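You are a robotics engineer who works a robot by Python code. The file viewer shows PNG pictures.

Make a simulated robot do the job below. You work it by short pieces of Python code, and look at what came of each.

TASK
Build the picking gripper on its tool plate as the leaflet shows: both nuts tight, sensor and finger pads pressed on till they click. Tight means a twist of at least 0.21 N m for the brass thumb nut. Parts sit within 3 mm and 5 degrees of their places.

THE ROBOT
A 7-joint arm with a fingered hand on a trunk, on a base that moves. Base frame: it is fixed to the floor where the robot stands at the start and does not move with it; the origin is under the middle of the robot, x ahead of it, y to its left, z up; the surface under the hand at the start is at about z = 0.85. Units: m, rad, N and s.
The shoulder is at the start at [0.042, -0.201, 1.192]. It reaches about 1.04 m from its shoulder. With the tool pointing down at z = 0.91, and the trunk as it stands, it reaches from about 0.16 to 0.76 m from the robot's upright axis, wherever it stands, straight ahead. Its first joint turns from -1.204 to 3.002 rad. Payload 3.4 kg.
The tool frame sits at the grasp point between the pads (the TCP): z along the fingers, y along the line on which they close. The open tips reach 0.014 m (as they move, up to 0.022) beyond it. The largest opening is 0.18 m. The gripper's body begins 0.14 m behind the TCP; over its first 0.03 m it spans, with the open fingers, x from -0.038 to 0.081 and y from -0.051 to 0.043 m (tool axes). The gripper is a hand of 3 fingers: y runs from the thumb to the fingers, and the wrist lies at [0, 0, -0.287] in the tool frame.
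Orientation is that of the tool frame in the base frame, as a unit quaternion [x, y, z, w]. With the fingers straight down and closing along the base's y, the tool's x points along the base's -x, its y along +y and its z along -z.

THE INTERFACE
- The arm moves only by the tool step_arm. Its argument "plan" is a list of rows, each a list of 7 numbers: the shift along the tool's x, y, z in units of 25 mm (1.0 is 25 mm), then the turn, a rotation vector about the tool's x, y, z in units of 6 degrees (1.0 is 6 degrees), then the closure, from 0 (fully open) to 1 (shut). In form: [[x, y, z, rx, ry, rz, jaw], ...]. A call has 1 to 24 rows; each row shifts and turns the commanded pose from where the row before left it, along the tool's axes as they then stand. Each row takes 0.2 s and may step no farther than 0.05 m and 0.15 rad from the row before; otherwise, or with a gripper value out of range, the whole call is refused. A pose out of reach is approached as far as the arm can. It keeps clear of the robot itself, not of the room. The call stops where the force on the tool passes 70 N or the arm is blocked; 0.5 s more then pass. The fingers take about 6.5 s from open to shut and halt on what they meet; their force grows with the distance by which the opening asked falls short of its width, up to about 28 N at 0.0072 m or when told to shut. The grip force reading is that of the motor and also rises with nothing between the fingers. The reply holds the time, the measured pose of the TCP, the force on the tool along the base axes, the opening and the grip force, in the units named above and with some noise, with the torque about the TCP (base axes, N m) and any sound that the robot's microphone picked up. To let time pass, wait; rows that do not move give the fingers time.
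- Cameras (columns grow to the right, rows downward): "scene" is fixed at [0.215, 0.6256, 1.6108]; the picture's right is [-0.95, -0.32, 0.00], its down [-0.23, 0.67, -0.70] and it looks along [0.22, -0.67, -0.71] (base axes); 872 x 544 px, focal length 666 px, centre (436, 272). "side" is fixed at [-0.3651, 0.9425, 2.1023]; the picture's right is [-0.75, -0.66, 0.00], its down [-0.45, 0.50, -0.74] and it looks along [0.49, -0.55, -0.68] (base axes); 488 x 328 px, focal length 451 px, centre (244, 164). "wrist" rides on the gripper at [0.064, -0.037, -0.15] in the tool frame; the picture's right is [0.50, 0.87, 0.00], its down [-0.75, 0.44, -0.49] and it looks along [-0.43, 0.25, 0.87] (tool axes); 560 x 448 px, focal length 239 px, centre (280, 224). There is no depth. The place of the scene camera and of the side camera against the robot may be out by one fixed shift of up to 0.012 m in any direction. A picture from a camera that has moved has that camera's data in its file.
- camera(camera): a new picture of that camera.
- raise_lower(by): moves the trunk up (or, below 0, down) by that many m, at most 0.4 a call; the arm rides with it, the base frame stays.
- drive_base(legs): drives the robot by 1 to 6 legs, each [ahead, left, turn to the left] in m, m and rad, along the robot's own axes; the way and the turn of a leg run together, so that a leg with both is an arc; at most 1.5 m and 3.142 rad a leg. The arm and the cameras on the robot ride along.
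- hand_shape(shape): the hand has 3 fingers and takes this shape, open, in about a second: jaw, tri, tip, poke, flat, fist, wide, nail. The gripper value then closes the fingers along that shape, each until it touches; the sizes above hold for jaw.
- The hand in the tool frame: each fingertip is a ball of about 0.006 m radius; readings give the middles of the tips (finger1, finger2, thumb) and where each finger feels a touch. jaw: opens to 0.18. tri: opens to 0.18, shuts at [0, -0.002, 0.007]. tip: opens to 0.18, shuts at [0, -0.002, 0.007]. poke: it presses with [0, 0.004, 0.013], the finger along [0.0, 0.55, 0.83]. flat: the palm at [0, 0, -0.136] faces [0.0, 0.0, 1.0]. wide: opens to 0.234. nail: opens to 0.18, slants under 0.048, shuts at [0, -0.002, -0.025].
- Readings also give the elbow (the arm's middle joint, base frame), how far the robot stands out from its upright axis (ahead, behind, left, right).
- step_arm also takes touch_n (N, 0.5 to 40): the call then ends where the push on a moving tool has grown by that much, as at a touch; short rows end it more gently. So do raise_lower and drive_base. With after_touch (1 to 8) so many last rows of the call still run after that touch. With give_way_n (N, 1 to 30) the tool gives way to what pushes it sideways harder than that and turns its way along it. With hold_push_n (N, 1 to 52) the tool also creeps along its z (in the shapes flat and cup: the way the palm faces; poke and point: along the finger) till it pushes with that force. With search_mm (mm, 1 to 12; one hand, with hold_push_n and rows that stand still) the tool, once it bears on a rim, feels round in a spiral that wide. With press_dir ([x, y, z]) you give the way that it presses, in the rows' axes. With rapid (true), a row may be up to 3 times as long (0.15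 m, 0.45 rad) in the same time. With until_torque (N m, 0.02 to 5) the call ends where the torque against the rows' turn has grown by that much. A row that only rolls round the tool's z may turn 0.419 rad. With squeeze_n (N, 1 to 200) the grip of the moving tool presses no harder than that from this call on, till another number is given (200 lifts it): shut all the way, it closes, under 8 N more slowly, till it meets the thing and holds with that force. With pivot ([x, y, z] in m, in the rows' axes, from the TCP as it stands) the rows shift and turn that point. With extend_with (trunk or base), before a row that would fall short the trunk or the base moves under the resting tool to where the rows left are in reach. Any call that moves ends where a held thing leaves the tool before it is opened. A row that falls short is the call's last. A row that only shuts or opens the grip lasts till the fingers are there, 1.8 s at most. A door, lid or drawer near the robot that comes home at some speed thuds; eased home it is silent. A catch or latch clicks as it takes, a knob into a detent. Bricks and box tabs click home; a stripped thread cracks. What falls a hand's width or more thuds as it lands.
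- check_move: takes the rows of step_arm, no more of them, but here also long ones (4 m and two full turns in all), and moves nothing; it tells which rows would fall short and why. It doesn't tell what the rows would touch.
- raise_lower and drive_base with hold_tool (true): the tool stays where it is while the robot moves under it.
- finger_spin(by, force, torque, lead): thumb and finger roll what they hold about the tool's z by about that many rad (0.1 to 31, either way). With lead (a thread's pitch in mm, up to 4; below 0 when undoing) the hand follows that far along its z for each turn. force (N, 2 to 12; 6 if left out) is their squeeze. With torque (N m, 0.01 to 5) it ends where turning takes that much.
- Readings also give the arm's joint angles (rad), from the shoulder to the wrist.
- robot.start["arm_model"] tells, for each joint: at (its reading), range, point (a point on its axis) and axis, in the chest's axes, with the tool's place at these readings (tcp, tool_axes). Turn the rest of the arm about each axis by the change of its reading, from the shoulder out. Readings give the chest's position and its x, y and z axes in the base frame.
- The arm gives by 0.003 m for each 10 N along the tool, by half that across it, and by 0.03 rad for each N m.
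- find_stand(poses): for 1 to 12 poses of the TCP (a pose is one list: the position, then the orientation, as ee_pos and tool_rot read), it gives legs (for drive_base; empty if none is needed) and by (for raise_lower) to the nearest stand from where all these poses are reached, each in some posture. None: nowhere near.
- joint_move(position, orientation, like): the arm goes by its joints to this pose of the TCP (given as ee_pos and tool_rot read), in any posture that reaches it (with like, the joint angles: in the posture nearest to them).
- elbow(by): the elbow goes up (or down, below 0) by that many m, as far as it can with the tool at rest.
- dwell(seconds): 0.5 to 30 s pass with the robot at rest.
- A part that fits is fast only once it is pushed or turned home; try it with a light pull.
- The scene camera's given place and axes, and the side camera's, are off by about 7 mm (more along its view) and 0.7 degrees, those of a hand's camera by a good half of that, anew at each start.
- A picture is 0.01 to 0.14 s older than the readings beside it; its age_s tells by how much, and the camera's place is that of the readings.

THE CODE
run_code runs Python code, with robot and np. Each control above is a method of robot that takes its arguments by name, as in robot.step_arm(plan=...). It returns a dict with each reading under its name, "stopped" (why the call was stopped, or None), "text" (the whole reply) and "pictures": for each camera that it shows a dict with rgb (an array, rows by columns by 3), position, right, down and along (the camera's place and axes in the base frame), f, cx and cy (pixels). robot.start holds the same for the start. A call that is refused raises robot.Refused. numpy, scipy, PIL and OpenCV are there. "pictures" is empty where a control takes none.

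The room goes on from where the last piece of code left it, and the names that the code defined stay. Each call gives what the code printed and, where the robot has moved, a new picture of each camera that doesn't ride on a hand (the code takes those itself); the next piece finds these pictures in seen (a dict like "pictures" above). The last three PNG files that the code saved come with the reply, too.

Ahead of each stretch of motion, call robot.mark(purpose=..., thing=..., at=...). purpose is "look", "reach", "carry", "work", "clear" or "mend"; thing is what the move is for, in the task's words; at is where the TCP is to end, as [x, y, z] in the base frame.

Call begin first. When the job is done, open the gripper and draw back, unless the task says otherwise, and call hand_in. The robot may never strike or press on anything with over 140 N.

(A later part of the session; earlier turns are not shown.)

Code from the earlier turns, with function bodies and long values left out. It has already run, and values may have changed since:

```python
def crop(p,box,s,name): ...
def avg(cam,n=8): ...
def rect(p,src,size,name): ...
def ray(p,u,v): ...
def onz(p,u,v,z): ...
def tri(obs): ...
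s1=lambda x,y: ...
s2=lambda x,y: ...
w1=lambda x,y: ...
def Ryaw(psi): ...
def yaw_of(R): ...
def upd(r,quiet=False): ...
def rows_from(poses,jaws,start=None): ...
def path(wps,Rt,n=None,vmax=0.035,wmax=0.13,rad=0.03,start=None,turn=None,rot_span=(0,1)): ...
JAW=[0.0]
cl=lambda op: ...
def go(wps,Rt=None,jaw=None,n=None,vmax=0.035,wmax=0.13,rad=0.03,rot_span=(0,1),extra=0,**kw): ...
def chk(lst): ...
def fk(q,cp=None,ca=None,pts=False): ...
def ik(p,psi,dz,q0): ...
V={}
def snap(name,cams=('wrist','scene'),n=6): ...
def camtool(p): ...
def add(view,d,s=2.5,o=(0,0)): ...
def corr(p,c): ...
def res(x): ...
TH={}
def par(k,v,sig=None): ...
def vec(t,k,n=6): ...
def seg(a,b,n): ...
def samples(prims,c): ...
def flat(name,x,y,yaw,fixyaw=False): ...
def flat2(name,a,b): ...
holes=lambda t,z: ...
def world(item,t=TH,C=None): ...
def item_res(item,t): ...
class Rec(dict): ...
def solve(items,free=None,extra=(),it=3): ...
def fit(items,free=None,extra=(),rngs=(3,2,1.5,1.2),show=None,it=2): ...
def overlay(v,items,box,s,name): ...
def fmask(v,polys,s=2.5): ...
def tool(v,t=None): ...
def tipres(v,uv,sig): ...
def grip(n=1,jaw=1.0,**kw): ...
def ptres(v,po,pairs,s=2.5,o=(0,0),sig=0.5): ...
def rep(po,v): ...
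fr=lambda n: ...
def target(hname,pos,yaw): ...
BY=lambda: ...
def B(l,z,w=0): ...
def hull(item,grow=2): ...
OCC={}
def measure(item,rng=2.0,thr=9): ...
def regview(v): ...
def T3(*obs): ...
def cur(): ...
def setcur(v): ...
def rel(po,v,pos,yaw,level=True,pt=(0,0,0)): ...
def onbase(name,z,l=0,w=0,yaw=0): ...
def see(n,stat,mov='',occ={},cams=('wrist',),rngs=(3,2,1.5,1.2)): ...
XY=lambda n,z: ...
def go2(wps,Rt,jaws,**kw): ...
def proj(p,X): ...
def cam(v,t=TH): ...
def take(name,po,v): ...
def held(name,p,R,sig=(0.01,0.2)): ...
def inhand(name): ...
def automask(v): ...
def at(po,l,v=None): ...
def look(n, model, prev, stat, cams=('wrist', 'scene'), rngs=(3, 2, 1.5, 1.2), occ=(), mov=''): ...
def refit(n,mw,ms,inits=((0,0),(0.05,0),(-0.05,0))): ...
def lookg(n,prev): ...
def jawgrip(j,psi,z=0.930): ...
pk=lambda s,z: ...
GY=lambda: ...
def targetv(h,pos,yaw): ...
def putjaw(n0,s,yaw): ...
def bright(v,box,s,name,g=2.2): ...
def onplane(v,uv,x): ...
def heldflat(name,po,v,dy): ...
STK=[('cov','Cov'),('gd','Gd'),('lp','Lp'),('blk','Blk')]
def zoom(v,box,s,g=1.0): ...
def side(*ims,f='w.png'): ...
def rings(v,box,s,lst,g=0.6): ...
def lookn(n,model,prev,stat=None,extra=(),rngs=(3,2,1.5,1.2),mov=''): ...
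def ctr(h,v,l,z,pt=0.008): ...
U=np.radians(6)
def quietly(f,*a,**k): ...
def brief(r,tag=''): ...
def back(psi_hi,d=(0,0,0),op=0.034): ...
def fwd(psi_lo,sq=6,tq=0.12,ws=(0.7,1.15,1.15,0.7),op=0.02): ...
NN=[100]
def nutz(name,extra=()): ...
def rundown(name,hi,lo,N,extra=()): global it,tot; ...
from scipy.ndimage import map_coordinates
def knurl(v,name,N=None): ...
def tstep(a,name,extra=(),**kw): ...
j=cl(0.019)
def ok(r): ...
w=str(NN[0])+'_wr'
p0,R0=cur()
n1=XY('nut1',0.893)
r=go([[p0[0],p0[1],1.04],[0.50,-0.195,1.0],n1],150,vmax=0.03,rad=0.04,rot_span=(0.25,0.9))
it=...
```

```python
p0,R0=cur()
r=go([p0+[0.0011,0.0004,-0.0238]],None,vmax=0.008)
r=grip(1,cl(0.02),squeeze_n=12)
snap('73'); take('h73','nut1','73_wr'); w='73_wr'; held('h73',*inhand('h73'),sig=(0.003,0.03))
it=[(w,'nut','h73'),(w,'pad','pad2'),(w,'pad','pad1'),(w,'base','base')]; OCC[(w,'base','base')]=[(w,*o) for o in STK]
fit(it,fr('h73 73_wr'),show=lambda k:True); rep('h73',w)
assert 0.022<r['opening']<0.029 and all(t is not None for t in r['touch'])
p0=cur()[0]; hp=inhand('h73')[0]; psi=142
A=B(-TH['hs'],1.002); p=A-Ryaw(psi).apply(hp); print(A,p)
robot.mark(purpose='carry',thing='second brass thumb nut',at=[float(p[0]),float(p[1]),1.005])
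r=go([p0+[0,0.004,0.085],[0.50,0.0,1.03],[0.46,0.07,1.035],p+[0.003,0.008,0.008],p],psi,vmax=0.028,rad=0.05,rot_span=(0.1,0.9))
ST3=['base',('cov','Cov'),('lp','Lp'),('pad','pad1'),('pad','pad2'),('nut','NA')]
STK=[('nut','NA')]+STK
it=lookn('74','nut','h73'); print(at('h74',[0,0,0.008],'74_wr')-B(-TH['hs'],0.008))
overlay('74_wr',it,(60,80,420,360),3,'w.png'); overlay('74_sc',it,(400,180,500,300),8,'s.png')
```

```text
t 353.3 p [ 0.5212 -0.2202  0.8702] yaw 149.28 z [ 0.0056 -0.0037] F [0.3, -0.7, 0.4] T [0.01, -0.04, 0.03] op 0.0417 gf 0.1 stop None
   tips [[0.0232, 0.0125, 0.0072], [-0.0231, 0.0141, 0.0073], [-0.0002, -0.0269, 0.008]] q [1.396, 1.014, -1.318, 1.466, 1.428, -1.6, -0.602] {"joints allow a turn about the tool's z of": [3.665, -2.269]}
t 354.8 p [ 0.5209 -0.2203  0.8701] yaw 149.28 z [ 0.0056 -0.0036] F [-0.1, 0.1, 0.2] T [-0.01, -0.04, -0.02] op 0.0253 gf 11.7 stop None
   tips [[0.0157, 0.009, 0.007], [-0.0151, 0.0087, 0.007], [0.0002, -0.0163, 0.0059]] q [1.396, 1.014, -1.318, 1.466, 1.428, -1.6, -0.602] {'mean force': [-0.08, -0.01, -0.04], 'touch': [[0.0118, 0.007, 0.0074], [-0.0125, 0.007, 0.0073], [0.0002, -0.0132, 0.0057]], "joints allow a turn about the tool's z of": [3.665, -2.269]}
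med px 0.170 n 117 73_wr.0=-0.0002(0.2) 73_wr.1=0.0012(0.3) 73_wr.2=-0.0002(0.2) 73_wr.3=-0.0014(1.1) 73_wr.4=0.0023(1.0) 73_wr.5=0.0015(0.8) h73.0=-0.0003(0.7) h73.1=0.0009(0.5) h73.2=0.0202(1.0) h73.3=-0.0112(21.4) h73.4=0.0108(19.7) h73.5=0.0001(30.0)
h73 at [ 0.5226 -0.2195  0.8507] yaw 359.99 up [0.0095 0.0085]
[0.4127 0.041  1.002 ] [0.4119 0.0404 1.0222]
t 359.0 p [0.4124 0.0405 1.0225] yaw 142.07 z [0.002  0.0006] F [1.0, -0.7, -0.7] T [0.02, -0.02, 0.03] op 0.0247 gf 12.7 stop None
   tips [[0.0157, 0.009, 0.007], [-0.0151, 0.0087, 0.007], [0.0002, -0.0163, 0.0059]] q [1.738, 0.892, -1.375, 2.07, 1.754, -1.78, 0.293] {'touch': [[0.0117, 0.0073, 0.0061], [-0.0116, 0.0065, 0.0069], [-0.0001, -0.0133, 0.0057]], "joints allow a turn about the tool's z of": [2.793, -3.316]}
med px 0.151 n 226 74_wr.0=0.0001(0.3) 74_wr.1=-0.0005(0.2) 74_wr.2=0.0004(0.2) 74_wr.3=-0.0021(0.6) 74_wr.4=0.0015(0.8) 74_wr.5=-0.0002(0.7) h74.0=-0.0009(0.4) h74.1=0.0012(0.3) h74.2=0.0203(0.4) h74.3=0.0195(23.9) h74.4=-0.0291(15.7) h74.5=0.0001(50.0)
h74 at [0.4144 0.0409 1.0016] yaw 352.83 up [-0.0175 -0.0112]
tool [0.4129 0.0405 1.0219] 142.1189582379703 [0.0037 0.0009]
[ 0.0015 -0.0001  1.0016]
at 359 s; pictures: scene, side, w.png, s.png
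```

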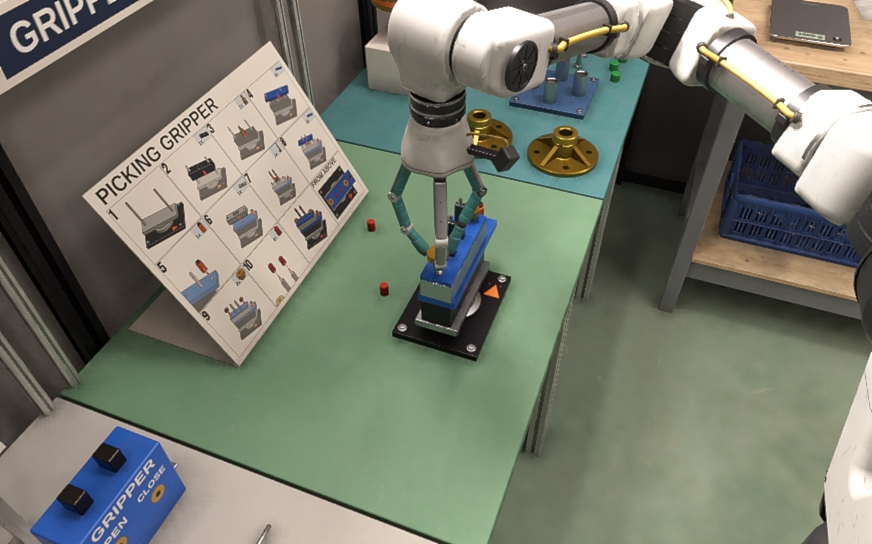

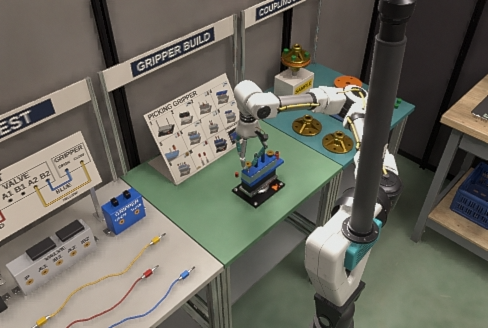

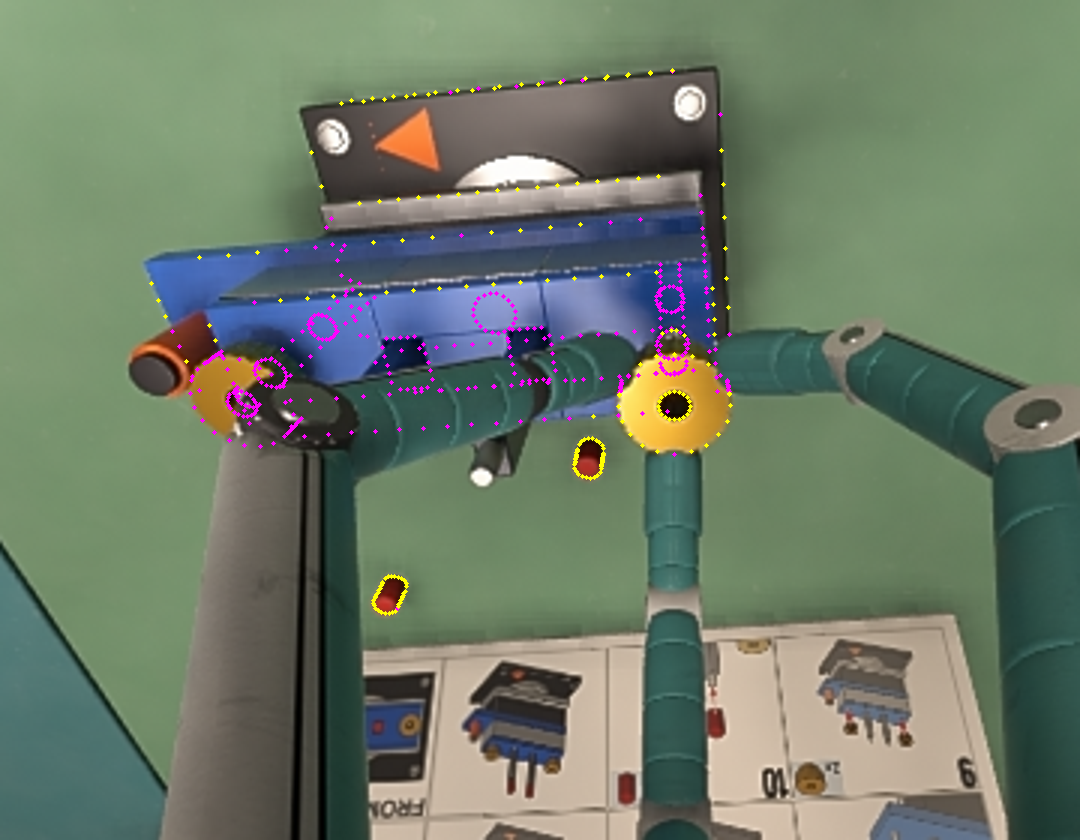

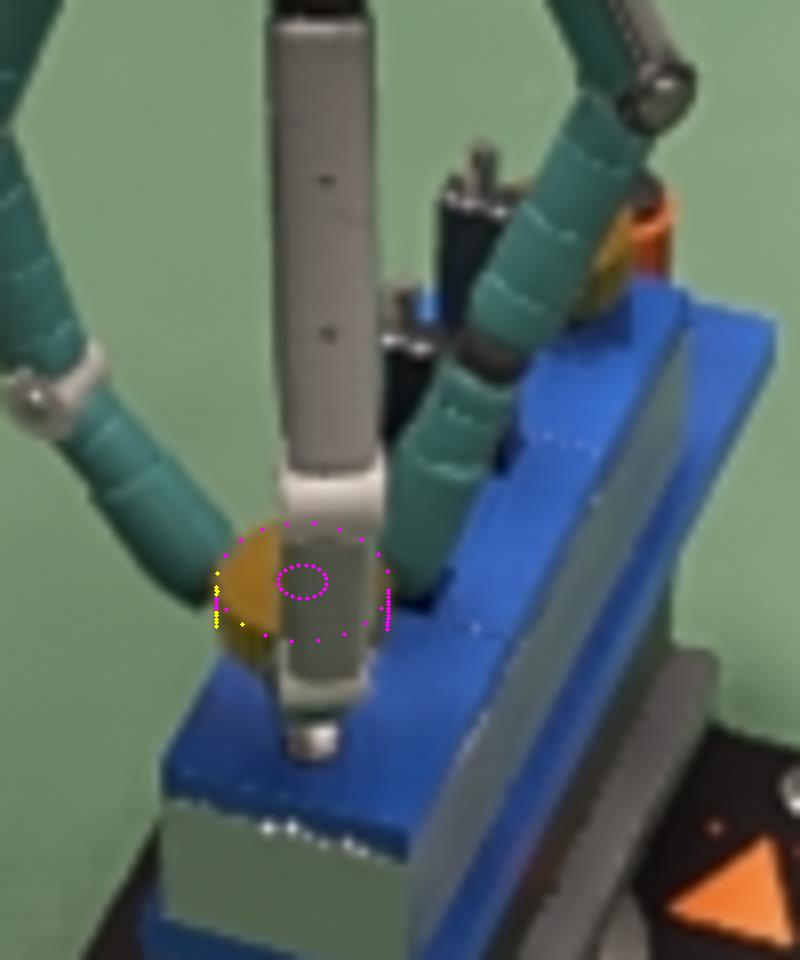

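```python
p0,R0=cur()
r=go([p0+[-0.0009,0.0001,-0.003]],None,vmax=0.003)
it=lookn('75','nut','h74'); e=at('h75',[0,0,0.008],'75_wr')-B(-TH['hs'],0.008); print(e)
if np.linalg.norm(e[:2]-[0.0003,0])<0.0018:
    p0,R0=cur(); d=np.r_[-0.7*(e[:2]-[0.0003,0]),0]
    r=go([p0+d+[0,0,-0.001],p0+d+[0,0,0.9862-e[2]]],None,vmax=0.0013,rad=0.0005,touch_n=3.5)
    it=lookn('76','nut','h75'); print(at('h76',[0,0,0.008],'76_wr')-B(-TH['hs'],0.008))
    side(zoom('76_wr',(190,165,340,275),5),zoom('76_sc',(410,210,490,300),6))
```

```text
t 359.8 p [0.4124 0.0401 1.0192] yaw 142.12 z [0.0003 0.0006] F [-0.1, 0.0, -0.9] T [-0.03, -0.02, 0.0] op 0.0247 gf 12.0 stop None
   tips [[0.0157, 0.009, 0.007], [-0.0151, 0.0087, 0.007], [0.0002, -0.0163, 0.0059]] q [1.733, 0.892, -1.377, 2.072, 1.751, -1.778, 0.293] {'touch': [[0.0116, 0.0068, 0.0067], [-0.0117, 0.0071, 0.0069], [0.0005, -0.0128, 0.0065]], "joints allow a turn about the tool's z of": [2.793, -3.316]}
med px 0.162 n 224 75_wr.0=0.0005(0.3) 75_wr.1=-0.0011(0.2) 75_wr.2=-0.0001(0.2) 75_wr.3=-0.0016(0.6) 75_wr.4=0.0006(0.8) 75_wr.5=0.0009(0.7) h75.0=-0.0005(0.4) h75.1=0.0009(0.3) h75.2=0.0196(0.4) h75.3=-0.0026(23.2) h75.4=0.0045(15.2) h75.5=-0.0001(50.0)
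h75 at [0.4133 0.0409 0.9996] yaw 352.83 up [-0.0105 -0.0083]
tool [0.4123 0.0405 1.0192] 142.1253783454925 [ 0.0016 -0.    ]
[ 0.0005 -0.0001  0.9996]
t 362.9 p [0.4115 0.0407 1.0062] yaw 142.13 z [ 0.0019 -0.0002] F [0.0, 2.2, 1.3] T [-0.02, -0.01, 0.0] op 0.0253 gf 11.7 stop None
   tips [[0.015, 0.0085, 0.0061], [-0.0151, 0.0087, 0.007], [0.0002, -0.0163, 0.0059]] q [1.71, 0.899, -1.386, 2.084, 1.726, -1.761, 0.293] {'touch': [[0.0125, 0.007, 0.006], [-0.0123, 0.0064, 0.0069], [-0.0004, -0.0132, 0.005]], "joints allow a turn about the tool's z of": [2.618, -3.316]}
med px 0.177 n 222 76_wr.0=0.0002(0.3) 76_wr.1=0.0001(0.2) 76_wr.2=-0.0003(0.2) 76_wr.3=-0.0010(0.6) 76_wr.4=-0.0002(0.8) 76_wr.5=0.0007(0.7) h76.0=-0.0008(0.4) h76.1=0.0013(0.4) h76.2=0.0202(0.4) h76.3=0.0059(24.7) h76.4=-0.0078(17.4) h76.5=0.0000(50.0)
h76 at [0.4133 0.041  0.9865] yaw 352.85 up [-0.0204 -0.0134]
tool [0.4118 0.0404 1.0066] 142.1424821903612 [0.003  0.0002]
[ 0.0004 -0.0001  0.9865]
at 363 s; pictures: scene, side, w.png
```

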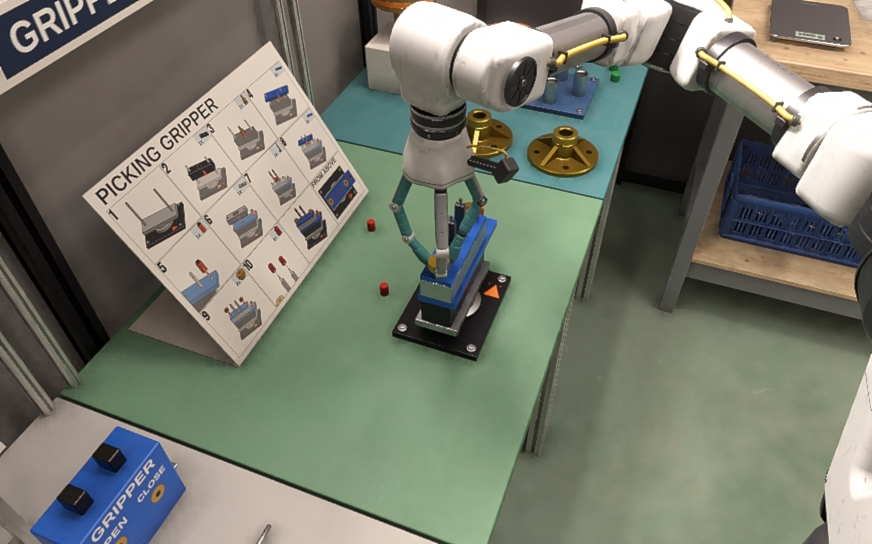

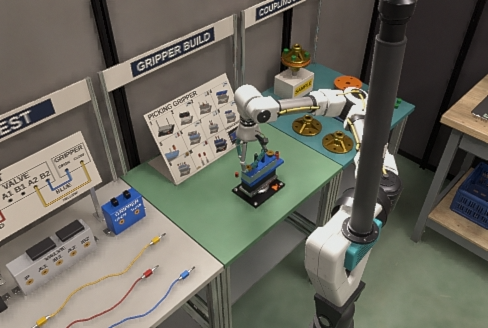

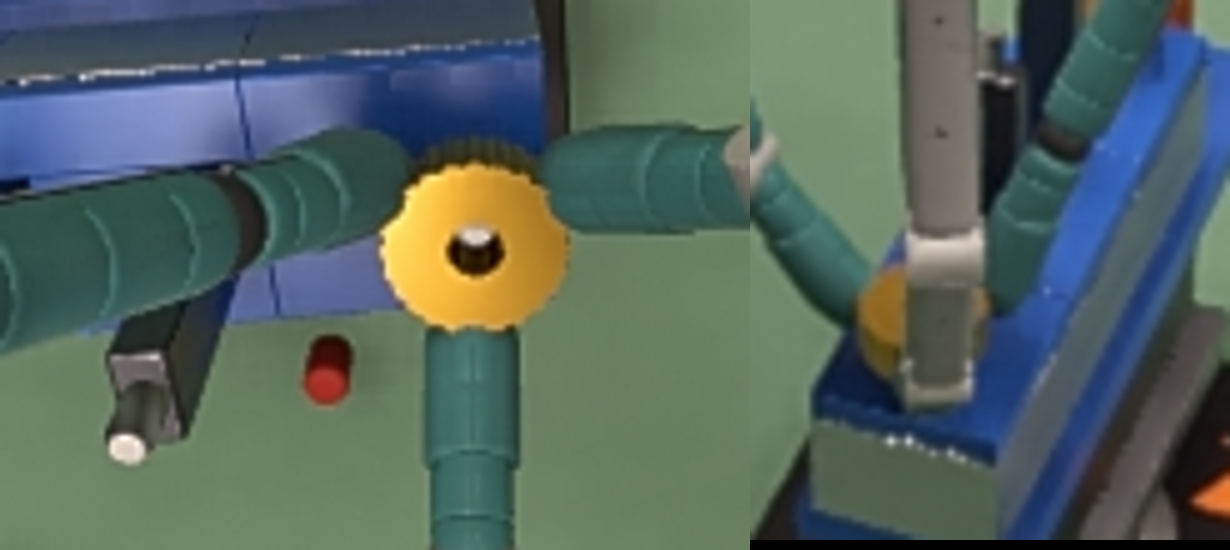

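```python
p0,R0=cur()
robot.mark(purpose='work',thing='second brass thumb nut',at=[0.4129,0.041,1.0])
onbase('NB',0.9873-TH['zt'],-TH['hs'],0,0)
j=JAW[0]; a=np.radians(yaw_of(R0)-82); ws=np.array([0.5,1,1,1,0.6])
r=upd(robot.step_arm(plan=[[0,0,0,0,0,float(x/U),j] for x in ws/ws.sum()*a],until_torque=0.12),True); brief(r,'fwd')
c,it=nutz('NB'); tot=60; ZL=[(tot,c[2])]; w1=str(NN[0])+'_wr'
def toolonly(name):
    NN[0]+=1; n=str(NN[0]); snap(n,('wrist',)); w=n+'_wr'; regview(w); UP=[('jawU','J1'),('jawU','J2')]
    it=[(w,'nut',name)]; st=[(w,*(m if isinstance(m,tuple) else (m,m))) for m in ST3]
    for x in st: OCC[x]=it[:1]+[(w,*o) for o in (STK[:STK.index(x[1:])] if x[1:] in STK else STK)+UP]
    quietly(fit,it+st,fr(w)); setcur(w); return cur()[0]-at(name,[0,0,0])
r=back(149,(0.0005,0.0004,-0.0012)); brief(r,'back'); print(toolonly('NB')); w2=str(NN[0])+'_wr'; snap('77',('scene','side'))
side(zoom(w1,(190,150,360,330),3.3),zoom(w2,(170,150,340,330),3.3)); side(zoom(w1[:-2]+'sc',(400,190,490,300),6),zoom('77_sc',(400,190,490,300),6),f='s.png')
```

```text
fwd t 364.4 [0.4119 0.0415 1.0073] yaw 81.9 F [1.0, 1.2, 1.2] T [0.01, -0.01, 0.05] op 0.0253 gf 11.7 None {} touch
   view 135 nut [0.4127 0.0414 0.988 ] tool-nut [-0.0004 -0.0002  0.0187]
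back t 366.8 [0.4123 0.0417 1.0053] yaw 148.9 F [0.5, 0.2, -0.5] T [0.01, 0.04, 0.01] op 0.0333 gf 0.1 None {} 
[-0.0006  0.0003  0.017 ]
at 367 s; pictures: scene, side, w.png, s.png
```

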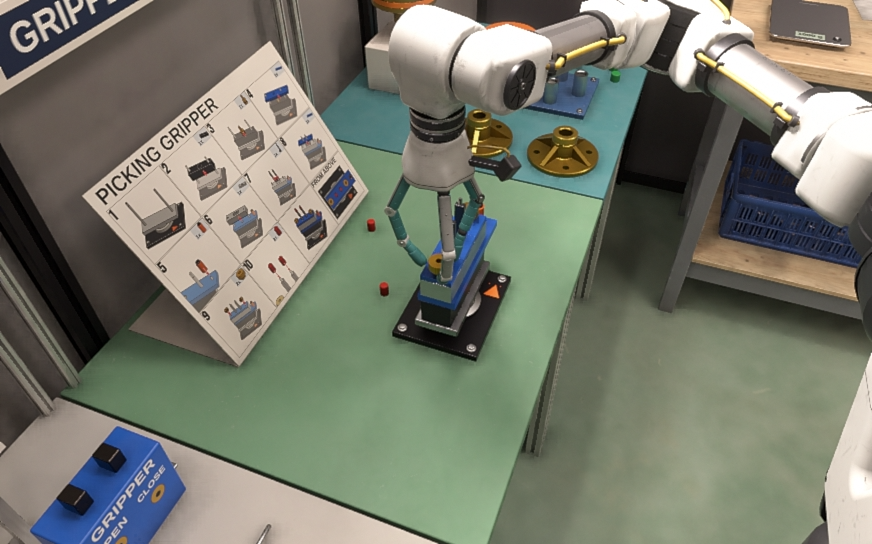

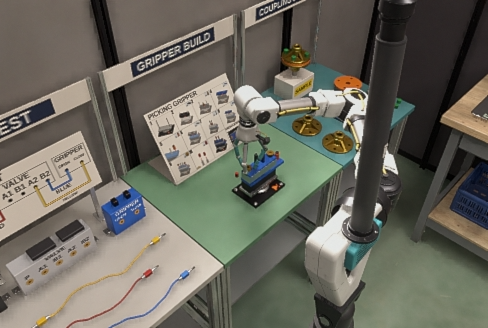

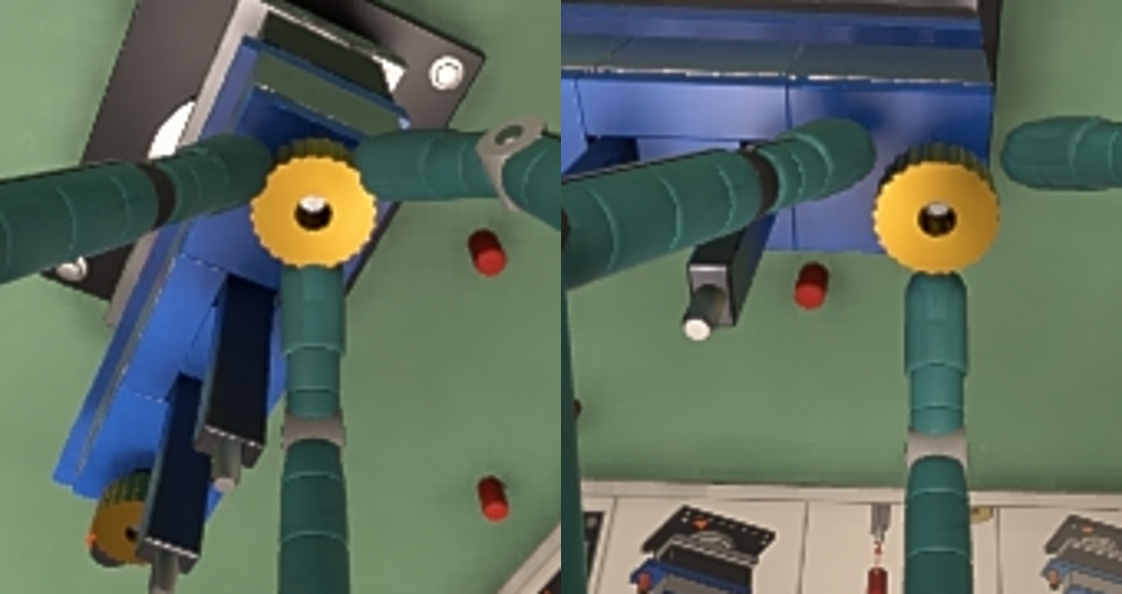

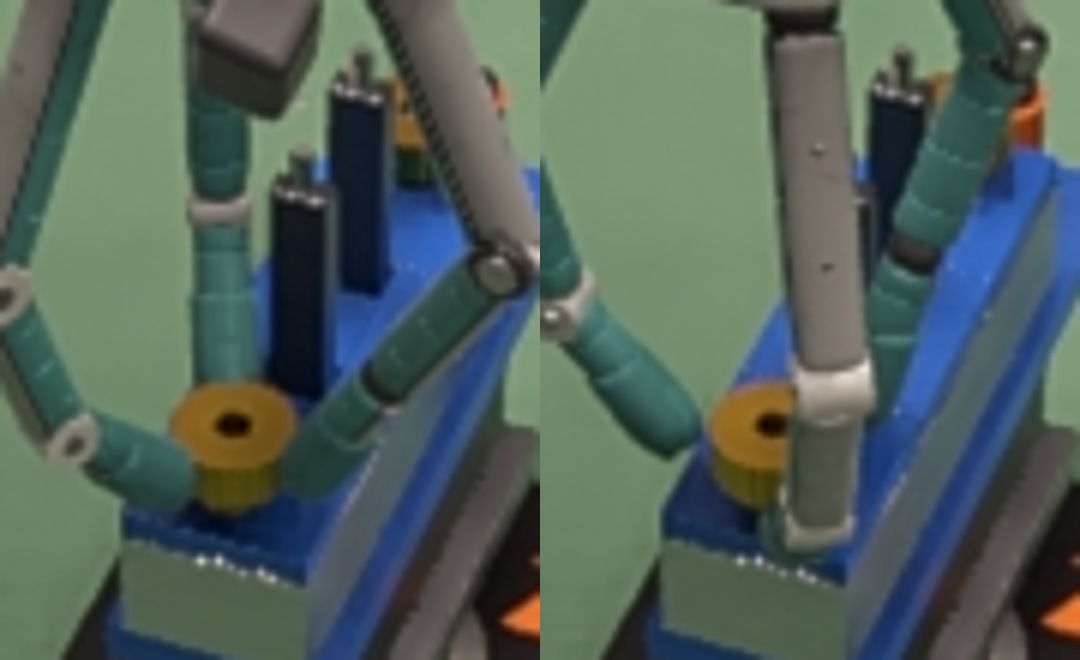

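```python
def rundownB(hi,lo,N,name='NB'):
    global tot,it,off
    for k in range(N):
        y0=yaw_of(cur()[1]); r=fwd(lo,sq=8); brief(r,'fwd'); tot+=(y0-yaw_of(cur()[1]))%360
        c,it=nutz(name); ZL.append((tot,c[2]))
        if r['stopped'] or r['wrist_torque'][2]>0.1 or 'sound' in r['text'] or np.linalg.norm(r['contact_force'])>6: print(r['text']); return r
        d=np.r_[-0.4*off[:2]*(np.abs(off[:2])>0.0005),np.clip(-0.00024+0.3*(0.0172-off[2]),-0.0006,0)]
        r=back(hi,d); off=toolonly(name)
        if r['stopped'] or np.linalg.norm(r['contact_force'])>2.5 or 'touch' in r: brief(r,'back'); return r
off=np.array([-0.0006,0.0003,0.017])
rundownB(150,81,8)
print(np.polyfit(*np.array(ZL).T,1)*[360,1],off)
w=str(NN[0])+'_wr'; side(zoom(w,(170,150,340,330),4))
```

```text
fwd t 368.8 [0.4117 0.0414 1.0048] yaw 81.2 F [-1.8, 1.4, -0.7] T [0.02, 0.03, 0.01] op 0.0249 gf 8.0 None {} touch
   view 137 nut [0.4127 0.0413 0.9878] tool-nut [-0.0003 -0.0001  0.0166]
fwd t 373.1 [0.4131 0.0407 1.0036] yaw 81.4 F [0.6, -0.2, 0.2] T [-0.03, -0.01, 0.07] op 0.0255 gf 8.0 None {} touch
   view 139 nut [0.4128 0.0413 0.9876] tool-nut [-0.0001 -0.0006  0.0161]
fwd t 377.4 [0.412  0.0401 1.0036] yaw 81.2 F [-1.8, -1.2, 0.2] T [0.0, -0.02, 0.01] op 0.0261 gf 7.4 None {} touch
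   view 141 nut [0.4128 0.0411 0.9872] tool-nut [-0.0002 -0.0002  0.0168]
fwd t 381.8 [0.4123 0.0414 1.004 ] yaw 80.8 F [1.2, -1.8, 0.9] T [0.0, -0.01, 0.02] op 0.0269 gf 7.9 None {} touch
   view 143 nut [0.4126 0.0414 0.9873] tool-nut [ 0.0008 -0.0004  0.0168]
fwd t 386.1 [0.4123 0.0414 1.003 ] yaw 80.9 F [0.1, 0.8, -0.6] T [0.0, -0.01, 0.03] op 0.0248 gf 5.5 None {} touch
   view 145 nut [0.4127 0.0416 0.9872] tool-nut [ 0.0001 -0.0003  0.0161]
fwd t 390.4 [0.4125 0.0406 1.0038] yaw 80.8 F [0.5, 1.3, -0.3] T [0.04, -0.01, 0.05] op 0.0246 gf 5.4 None {} touch
   view 147 nut [0.4127 0.0413 0.9868] tool-nut [-0.0001 -0.0004  0.0166]
fwd t 394.8 [0.4122 0.0411 1.0034] yaw 80.7 F [0.4, 1.8, 1.0] T [-0.01, -0.01, 0.05] op 0.0242 gf 8.3 None {} touch
   view 149 nut [0.4127 0.0413 0.9864] tool-nut [-0.     -0.0002  0.0166]
fwd t 399.4 [0.4118 0.0414 1.0032] yaw 81.0 F [1.1, 0.4, 0.0] T [-0.02, -0.02, 0.04] op 0.0255 gf 5.4 None {} touch
   view 151 nut [0.4128 0.041  0.986 ] tool-nut [-0.0006  0.0006  0.017 ]
[-0.0012  0.9883] [-0.0007  0.0001  0.0176]
at 402 s; pictures: scene, side, w.png
```

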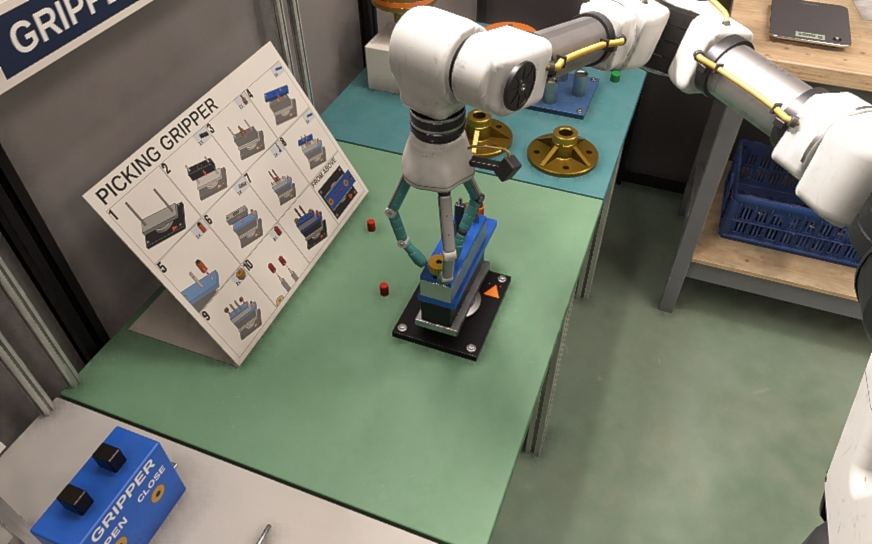

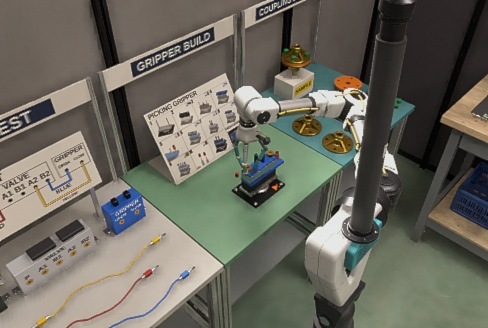

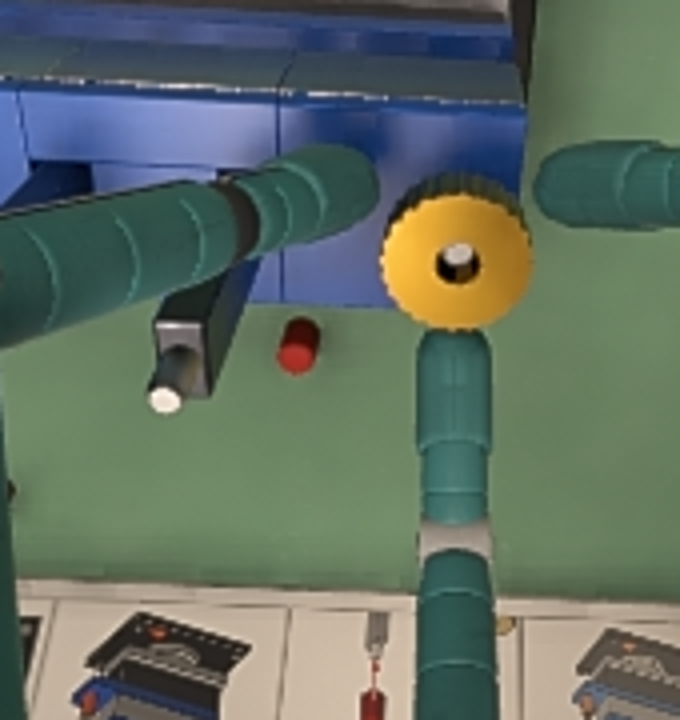

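```python
r=rundownB(150,80,8)
print(tot,np.polyfit(*np.array(ZL).T,1)*[360,1],off)
```

```text
fwd t 403.7 [0.4123 0.0408 1.0019] yaw 79.8 F [0.4, 0.1, -0.3] T [0.0, 0.05, 0.04] op 0.0267 gf 7.5 None {} touch
   view 153 nut [0.4127 0.0413 0.986 ] tool-nut [ 0.0002 -0.0005  0.0164]
fwd t 408.1 [0.4126 0.0416 1.0014] yaw 79.8 F [0.2, -0.3, -0.2] T [-0.02, -0.02, 0.02] op 0.0264 gf 7.9 None {} touch
   view 155 nut [0.4127 0.0413 0.9857] tool-nut [-0.0001 -0.0001  0.0165]
fwd t 412.8 [0.4128 0.0414 1.0017] yaw 80.0 F [1.6, -0.8, -0.8] T [-0.02, -0.02, 0.04] op 0.0258 gf 6.4 None {} touch
   view 157 nut [0.4128 0.0412 0.9853] tool-nut [ 0.0003 -0.0001  0.0168]
fwd t 417.2 [0.413  0.0416 1.0024] yaw 80.1 F [0.9, -0.8, -0.3] T [-0.01, -0.01, 0.02] op 0.0264 gf 5.5 None {} touch
   view 159 nut [0.4128 0.0411 0.985 ] tool-nut [0.0003 0.0002 0.0174]
fwd t 421.8 [0.4124 0.041  1.0018] yaw 79.8 F [-1.7, 0.7, -0.3] T [0.0, 0.02, 0.06] op 0.0257 gf 8.2 None {} touch
   view 161 nut [0.4128 0.0413 0.9849] tool-nut [ 0.0003 -0.0002  0.0171]
fwd t 426.5 [0.4124 0.0413 1.0015] yaw 79.9 F [0.4, -0.8, -0.7] T [-0.02, -0.02, 0.07] op 0.0261 gf 8.6 None {} touch
   view 163 nut [0.4128 0.0409 0.9843] tool-nut [-0.      0.0001  0.0173]
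fwd t 431.1 [0.4125 0.0418 1.0023] yaw 79.7 F [-1.0, 1.5, 0.4] T [0.03, 0.0, 0.0] op 0.0256 gf 5.4 None {} touch
   view 165 nut [0.4128 0.0412 0.9843] tool-nut [-0.0005 -0.0002  0.0169]
fwd t 435.6 [0.4134 0.0418 1.0002] yaw 80.2 F [-0.4, 1.0, -0.3] T [0.02, -0.05, 0.05] op 0.0243 gf 8.1 None {} touch
   view 167 nut [0.4127 0.0411 0.9841] tool-nut [0.0005 0.0006 0.0163]
1171.36425001065 [-0.0013  0.9884] [-0.0002  0.0001  0.0166]
at 438 s; pictures: scene, side
```

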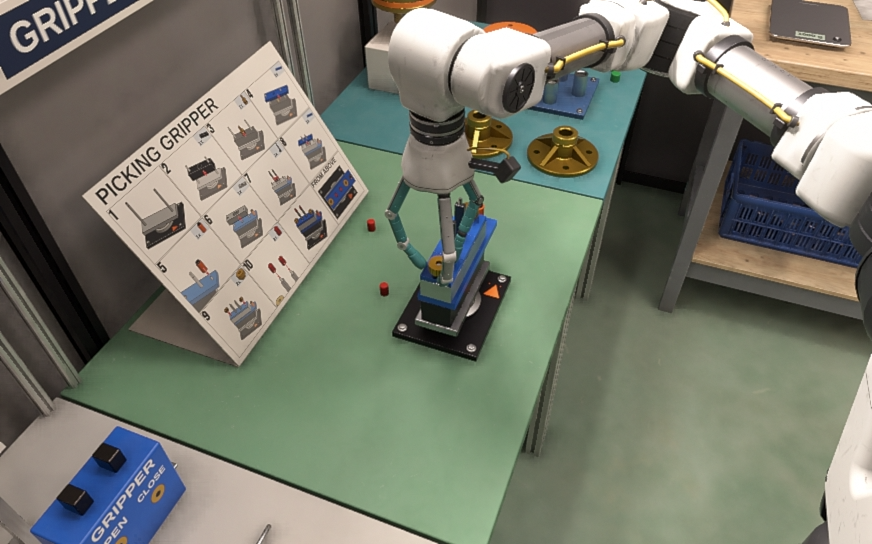

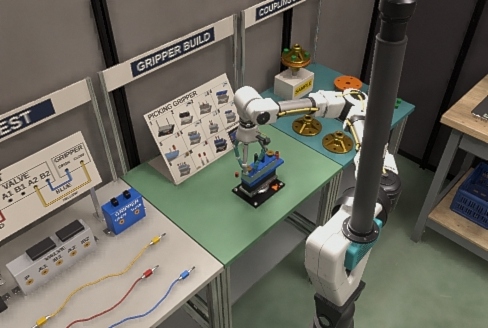

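```python
r=rundownB(150,80,7)
print(tot,np.polyfit(*np.array(ZL).T,1)*[360,1],off)
w=str(NN[0])+'_wr'; side(zoom(w,(170,150,360,330),4))
```

```text
fwd t 440.3 [0.413  0.0414 1.0002] yaw 80.0 F [1.2, -0.6, -0.1] T [0.03, -0.02, 0.04] op 0.0249 gf 5.7 None {} touch
   view 169 nut [0.4127 0.0412 0.9839] tool-nut [0.0005 0.0001 0.0168]
fwd t 445.0 [0.4128 0.0417 1.0018] yaw 80.3 F [-0.1, -1.9, -0.7] T [-0.04, -0.01, 0.02] op 0.0266 gf 5.6 None {} touch
   view 171 nut [0.4126 0.0415 0.9841] tool-nut [ 0.0006 -0.0003  0.0172]
fwd t 449.6 [0.4127 0.0412 1.0002] yaw 80.2 F [1.1, -1.5, 0.5] T [-0.02, 0.01, 0.0] op 0.0263 gf 6.4 None {} touch
   view 173 nut [0.4127 0.0412 0.9835] tool-nut [ 0.0004 -0.      0.0169]
fwd t 454.2 [0.4124 0.0412 0.9999] yaw 80.2 F [-0.6, -0.1, 0.2] T [0.01, -0.01, 0.01] op 0.0238 gf 7.5 None {} touch
   view 175 nut [0.4127 0.0412 0.9833] tool-nut [0.0003 0.0001 0.0168]
fwd t 459.0 [0.412  0.0409 0.9992] yaw 79.8 F [0.6, -2.2, 0.3] T [0.01, -0.03, 0.05] op 0.0255 gf 5.9 None {} touch
   view 177 nut [0.4126 0.0415 0.9834] tool-nut [ 0.0002 -0.0005  0.0157]
fwd t 463.8 [0.4114 0.0412 0.9988] yaw 81.3 F [-0.7, 1.1, -0.6] T [0.02, 0.03, 0.16] op 0.0253 gf 7.9 stopped in row 5: the torque grew by the amount asked; the commanded pose is now the measured one {} touch
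   view 179 nut [0.4126 0.0414 0.9832] tool-nut [-0.0003 -0.0001  0.0164]
clock: 463.8
ee_pos: [0.4108, 0.0415, 0.9988]
tool_rot: [0.758, 0.652, -0.001, -0.003]
contact_force: [-0.7, 1.1, -0.6]
wrist_torque: [0.02, 0.03, 0.16]
opening: 0.0253
grasp_force: 7.9
shape: tip
fingertips: [[0.0162, 0.0069, 0.007], [-0.014, 0.0109, 0.0056], [0.0003, -0.0172, 0.0075]]
touch: [[0.0119, 0.0056, 0.0069], [-0.0117, 0.008, 0.0053], [0.0008, -0.0131, 0.0062]]
joint angles: [1.719, 0.901, -1.419, 2.084, 1.724, -1.735, 1.351]
elbow: [0.1879, -0.2437, 1.2276]
joints allow a turn about the tool's z of: [1.571, -4.363]
trunk travel left (down, up): [-0.308, 0.235]
robot x, y, heading: [-0.1085, 0.2396, -0.002]
stands out: [0.572, 0.276, 0.257, 0.561]
chest position: [-0.0876, 0.233, 1.2013]
chest axes: [[0.9976, -0.0011, -0.0687], [0.0014, 1.0, 0.0044], [0.0687, -0.0045, 0.9976]]
stopped in row 5: the torque grew by the amount asked; the commanded pose is now the measured one
1588.8260359717722 [-0.0012  0.9882] [0.0006 0.     0.0171]
at 464 s; pictures: scene, side, w.png
```

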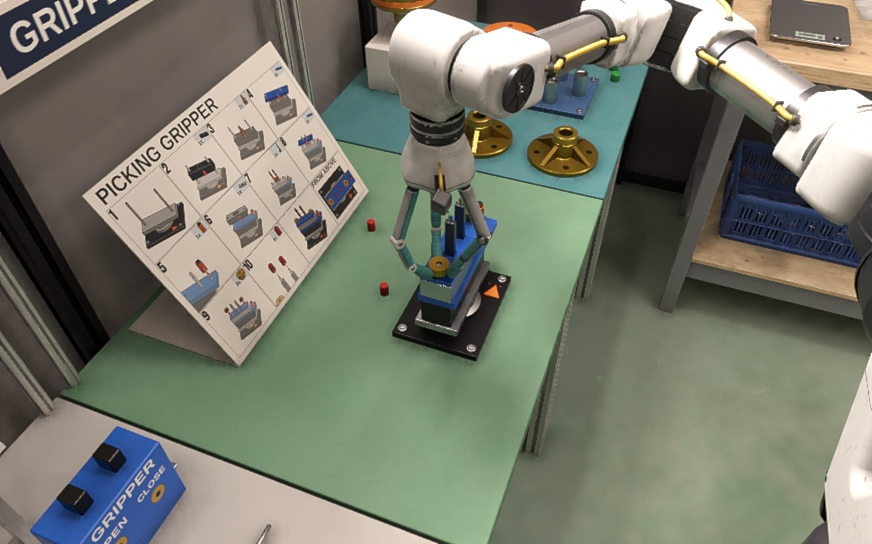

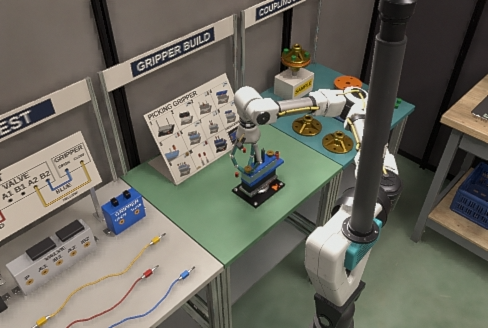

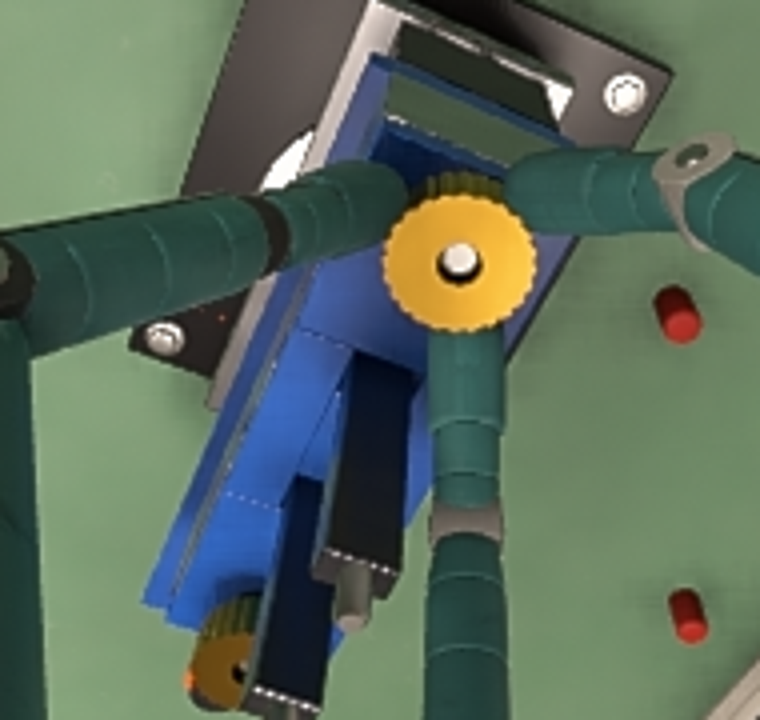

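```python
print(knurl(str(NN[0])+'_wr','NB',24))
r=back(132,(0.0003,0.0,0)); brief(r,'back'); print(toolonly('NB'),knurl(str(NN[0])+'_wr','NB',24),r['fingertips'])
j=cl(0.019); JAW[0]=j
r=upd(robot.step_arm(plan=[[0,0,0,0,0,0,j]]*2+[[0,0,0,0,0,float(0.075/U),j]]*3,squeeze_n=20),True); brief(r); print(r['fingertips'])
toolonly('NB'); print(knurl(str(NN[0])+'_wr','NB',24))
for k in range(6):
    if not ok(r): break
    r=upd(robot.step_arm(plan=[[0,0,0,0,0,float(0.04/U),j]]*2),True); brief(r,'step'); print('   ',r['fingertips'],toolonly('NB'),knurl(str(NN[0])+'_wr','NB',24))
w=str(NN[0])+'_wr'; side(zoom(w,(170,150,360,330),4))
```

```text
(2.8, 8.1)
back t 465.9 [0.4122 0.0411 0.9995] yaw 131.9 F [0.7, 0.5, -0.5] T [0.0, -0.03, 0.02] op 0.0353 gf 0.0 None {} 
[ 0.0003 -0.0006  0.0156] (3.3, 6.4) [[0.0201, 0.0116, 0.0065], [-0.019, 0.0107, 0.0073], [-0.0006, -0.0229, 0.0071]]
 t 468.2 [0.4124 0.0402 0.9986] yaw 119.0 F [0.5, -2.1, 0.0] T [0.03, 0.0, 0.09] op 0.0269 gf 20.0 None {} touch
[[0.0161, 0.0062, 0.0067], [-0.0125, 0.0103, 0.0058], [-0.0002, -0.0161, 0.0055]]
(2.9, 6.4)
step t 469.2 [0.4124 0.0407 0.9981] yaw 114.5 F [0.7, -1.0, 0.7] T [0.02, -0.01, 0.17] op 0.0269 gf 20.0 None {} touch
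    [[0.0161, 0.0062, 0.0067], [-0.0125, 0.0103, 0.0058], [-0.0002, -0.0161, 0.0055]] [ 0.0001 -0.0009  0.0147] (0.7, 6.4)
step t 470.9 [0.4116 0.0409 0.9986] yaw 110.2 F [0.4, 1.4, 0.0] T [0.03, 0.0, 0.25] op 0.0268 gf 19.5 None {} touch
    [[0.015, 0.0074, 0.007], [-0.0132, 0.0093, 0.0056], [-0.0002, -0.0161, 0.0055]] [-0.0001 -0.0006  0.015 ] (7.5, 5.6)
step t 471.8 [0.4124 0.0416 0.9992] yaw 105.5 F [0.0, 1.9, -0.3] T [0.05, -0.04, 0.25] op 0.0269 gf 20.3 None {} touch
    [[0.0158, 0.0084, 0.0069], [-0.0132, 0.0093, 0.0056], [-0.0002, -0.0161, 0.0055]] [-0.0002 -0.0004  0.0159] (4.5, 6.1)
step t 472.7 [0.4126 0.0409 0.9989] yaw 101.0 F [-0.3, 4.2, -0.8] T [0.05, -0.03, 0.24] op 0.0269 gf 19.8 None {} touch
    [[0.0158, 0.0084, 0.0069], [-0.0132, 0.0093, 0.0056], [-0.0002, -0.0161, 0.0055]] [ 0.     -0.0006  0.0157] (1.2, 6.2)
step t 473.4 [0.4124 0.0407 0.9991] yaw 96.6 F [0.1, 1.2, -0.6] T [0.06, 0.0, 0.34] op 0.027 gf 20.4 None {} touch
    [[0.0158, 0.0084, 0.0069], [-0.0132, 0.0093, 0.0056], [-0.0002, -0.0161, 0.0055]] [ 0.     -0.0007  0.0158] (12.7, 7.2)
at 473 s; pictures: scene, side, w.png
```

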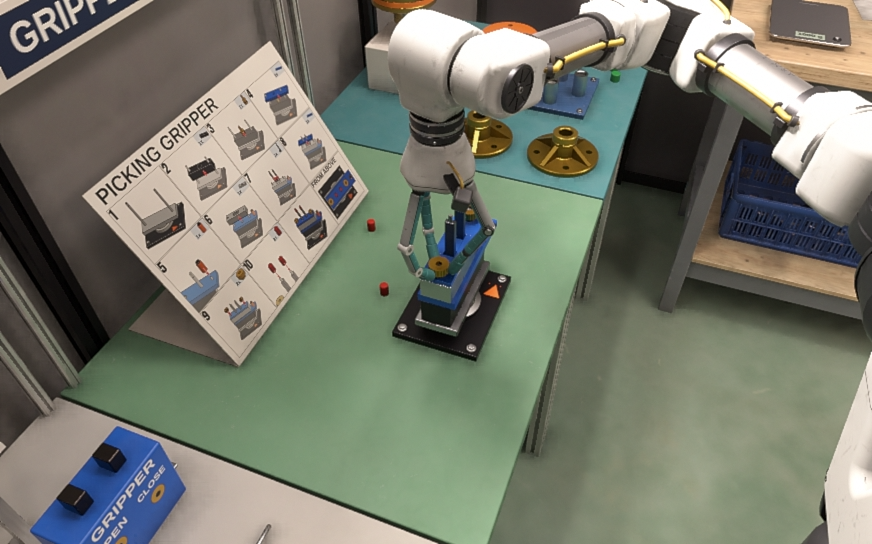

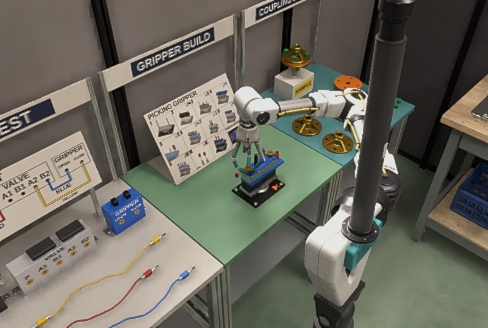

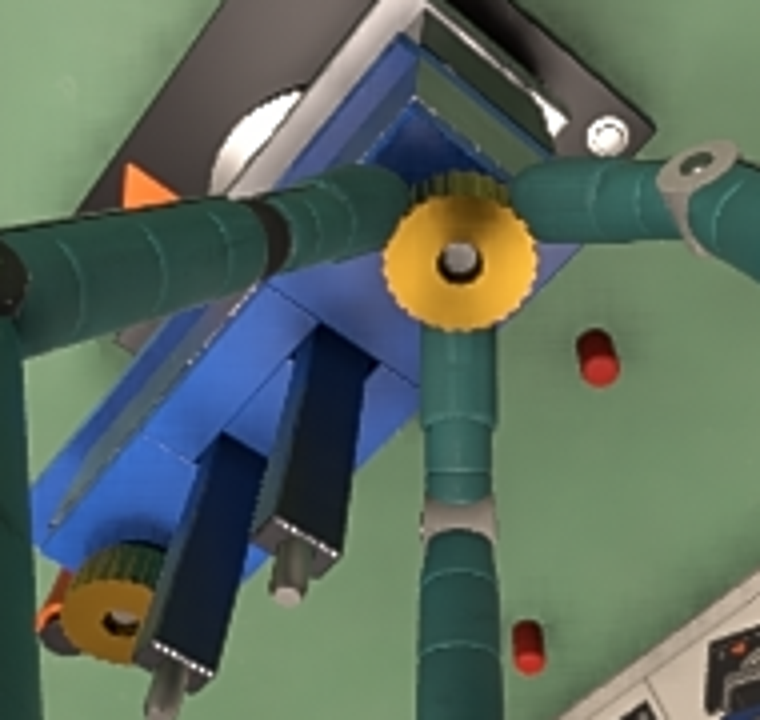

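```python
p0,R0=cur()
robot.mark(purpose='clear',thing='second brass thumb nut',at=[float(p0[0]),float(p0[1]),1.085])
r=grip(1,cl(0.038)); print(toolonly('NB'),knurl(str(NN[0])+'_wr','NB',24))
p0,R0=cur(); a=at('NA',[0,0,0])
robot.mark(purpose='reach',thing='first brass thumb nut',at=[float(a[0]),float(a[1]),0.999])
r=go([[p0[0],p0[1],1.087],[a[0],a[1],1.087],[a[0],a[1],1.018]],76,vmax=0.025,rad=0.03,rot_span=(0.3,0.7))
ST3=['base',('cov','Cov'),('lp','Lp'),('pad','pad1'),('pad','pad2')]; STK=[('nut','NB')]+STK
off=toolonly('NA'); print(off,knurl(str(NN[0])+'_wr','NA',24))
w=str(NN[0])+'_wr'; side(zoom(w,(0,0,560,448),2))
```

```text
t 475.4 p [0.4124 0.0415 0.9999] yaw 96.15 z [-0.0047  0.0009] F [0.1, 0.1, 0.6] T [0.02, 0.02, -0.04] op 0.0374 gf 0.1 stop None
   tips [[0.0225, 0.0119, 0.0066], [-0.0209, 0.0114, 0.0071], [-0.0006, -0.0252, 0.0065]] q [1.695, 0.897, -1.391, 2.08, 1.717, -1.752, 1.093] {'mean force': [0.41, 0.27, -1.08], "joints allow a turn about the tool's z of": [1.92, -4.014]}
[ 0.     -0.0004  0.0168] (13.4, 6.6)
t 478.5 p [ 0.406  -0.0787  1.0172] yaw 75.77 z [ 0.0026 -0.001 ] F [0.4, 0.8, -0.6] T [-0.01, 0.03, 0.01] op 0.0375 gf 0.1 stop None
   tips [[0.0225, 0.0119, 0.0066], [-0.0209, 0.0114, 0.0071], [-0.0006, -0.0252, 0.0065]] q [1.805, 1.127, -1.475, 2.051, 1.744, -1.758, 1.189] {"joints allow a turn about the tool's z of": [1.745, -4.189]}
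[-0.0005 -0.0005  0.0348] (5.5, 6.3)
at 479 s; pictures: scene, side, w.png
```

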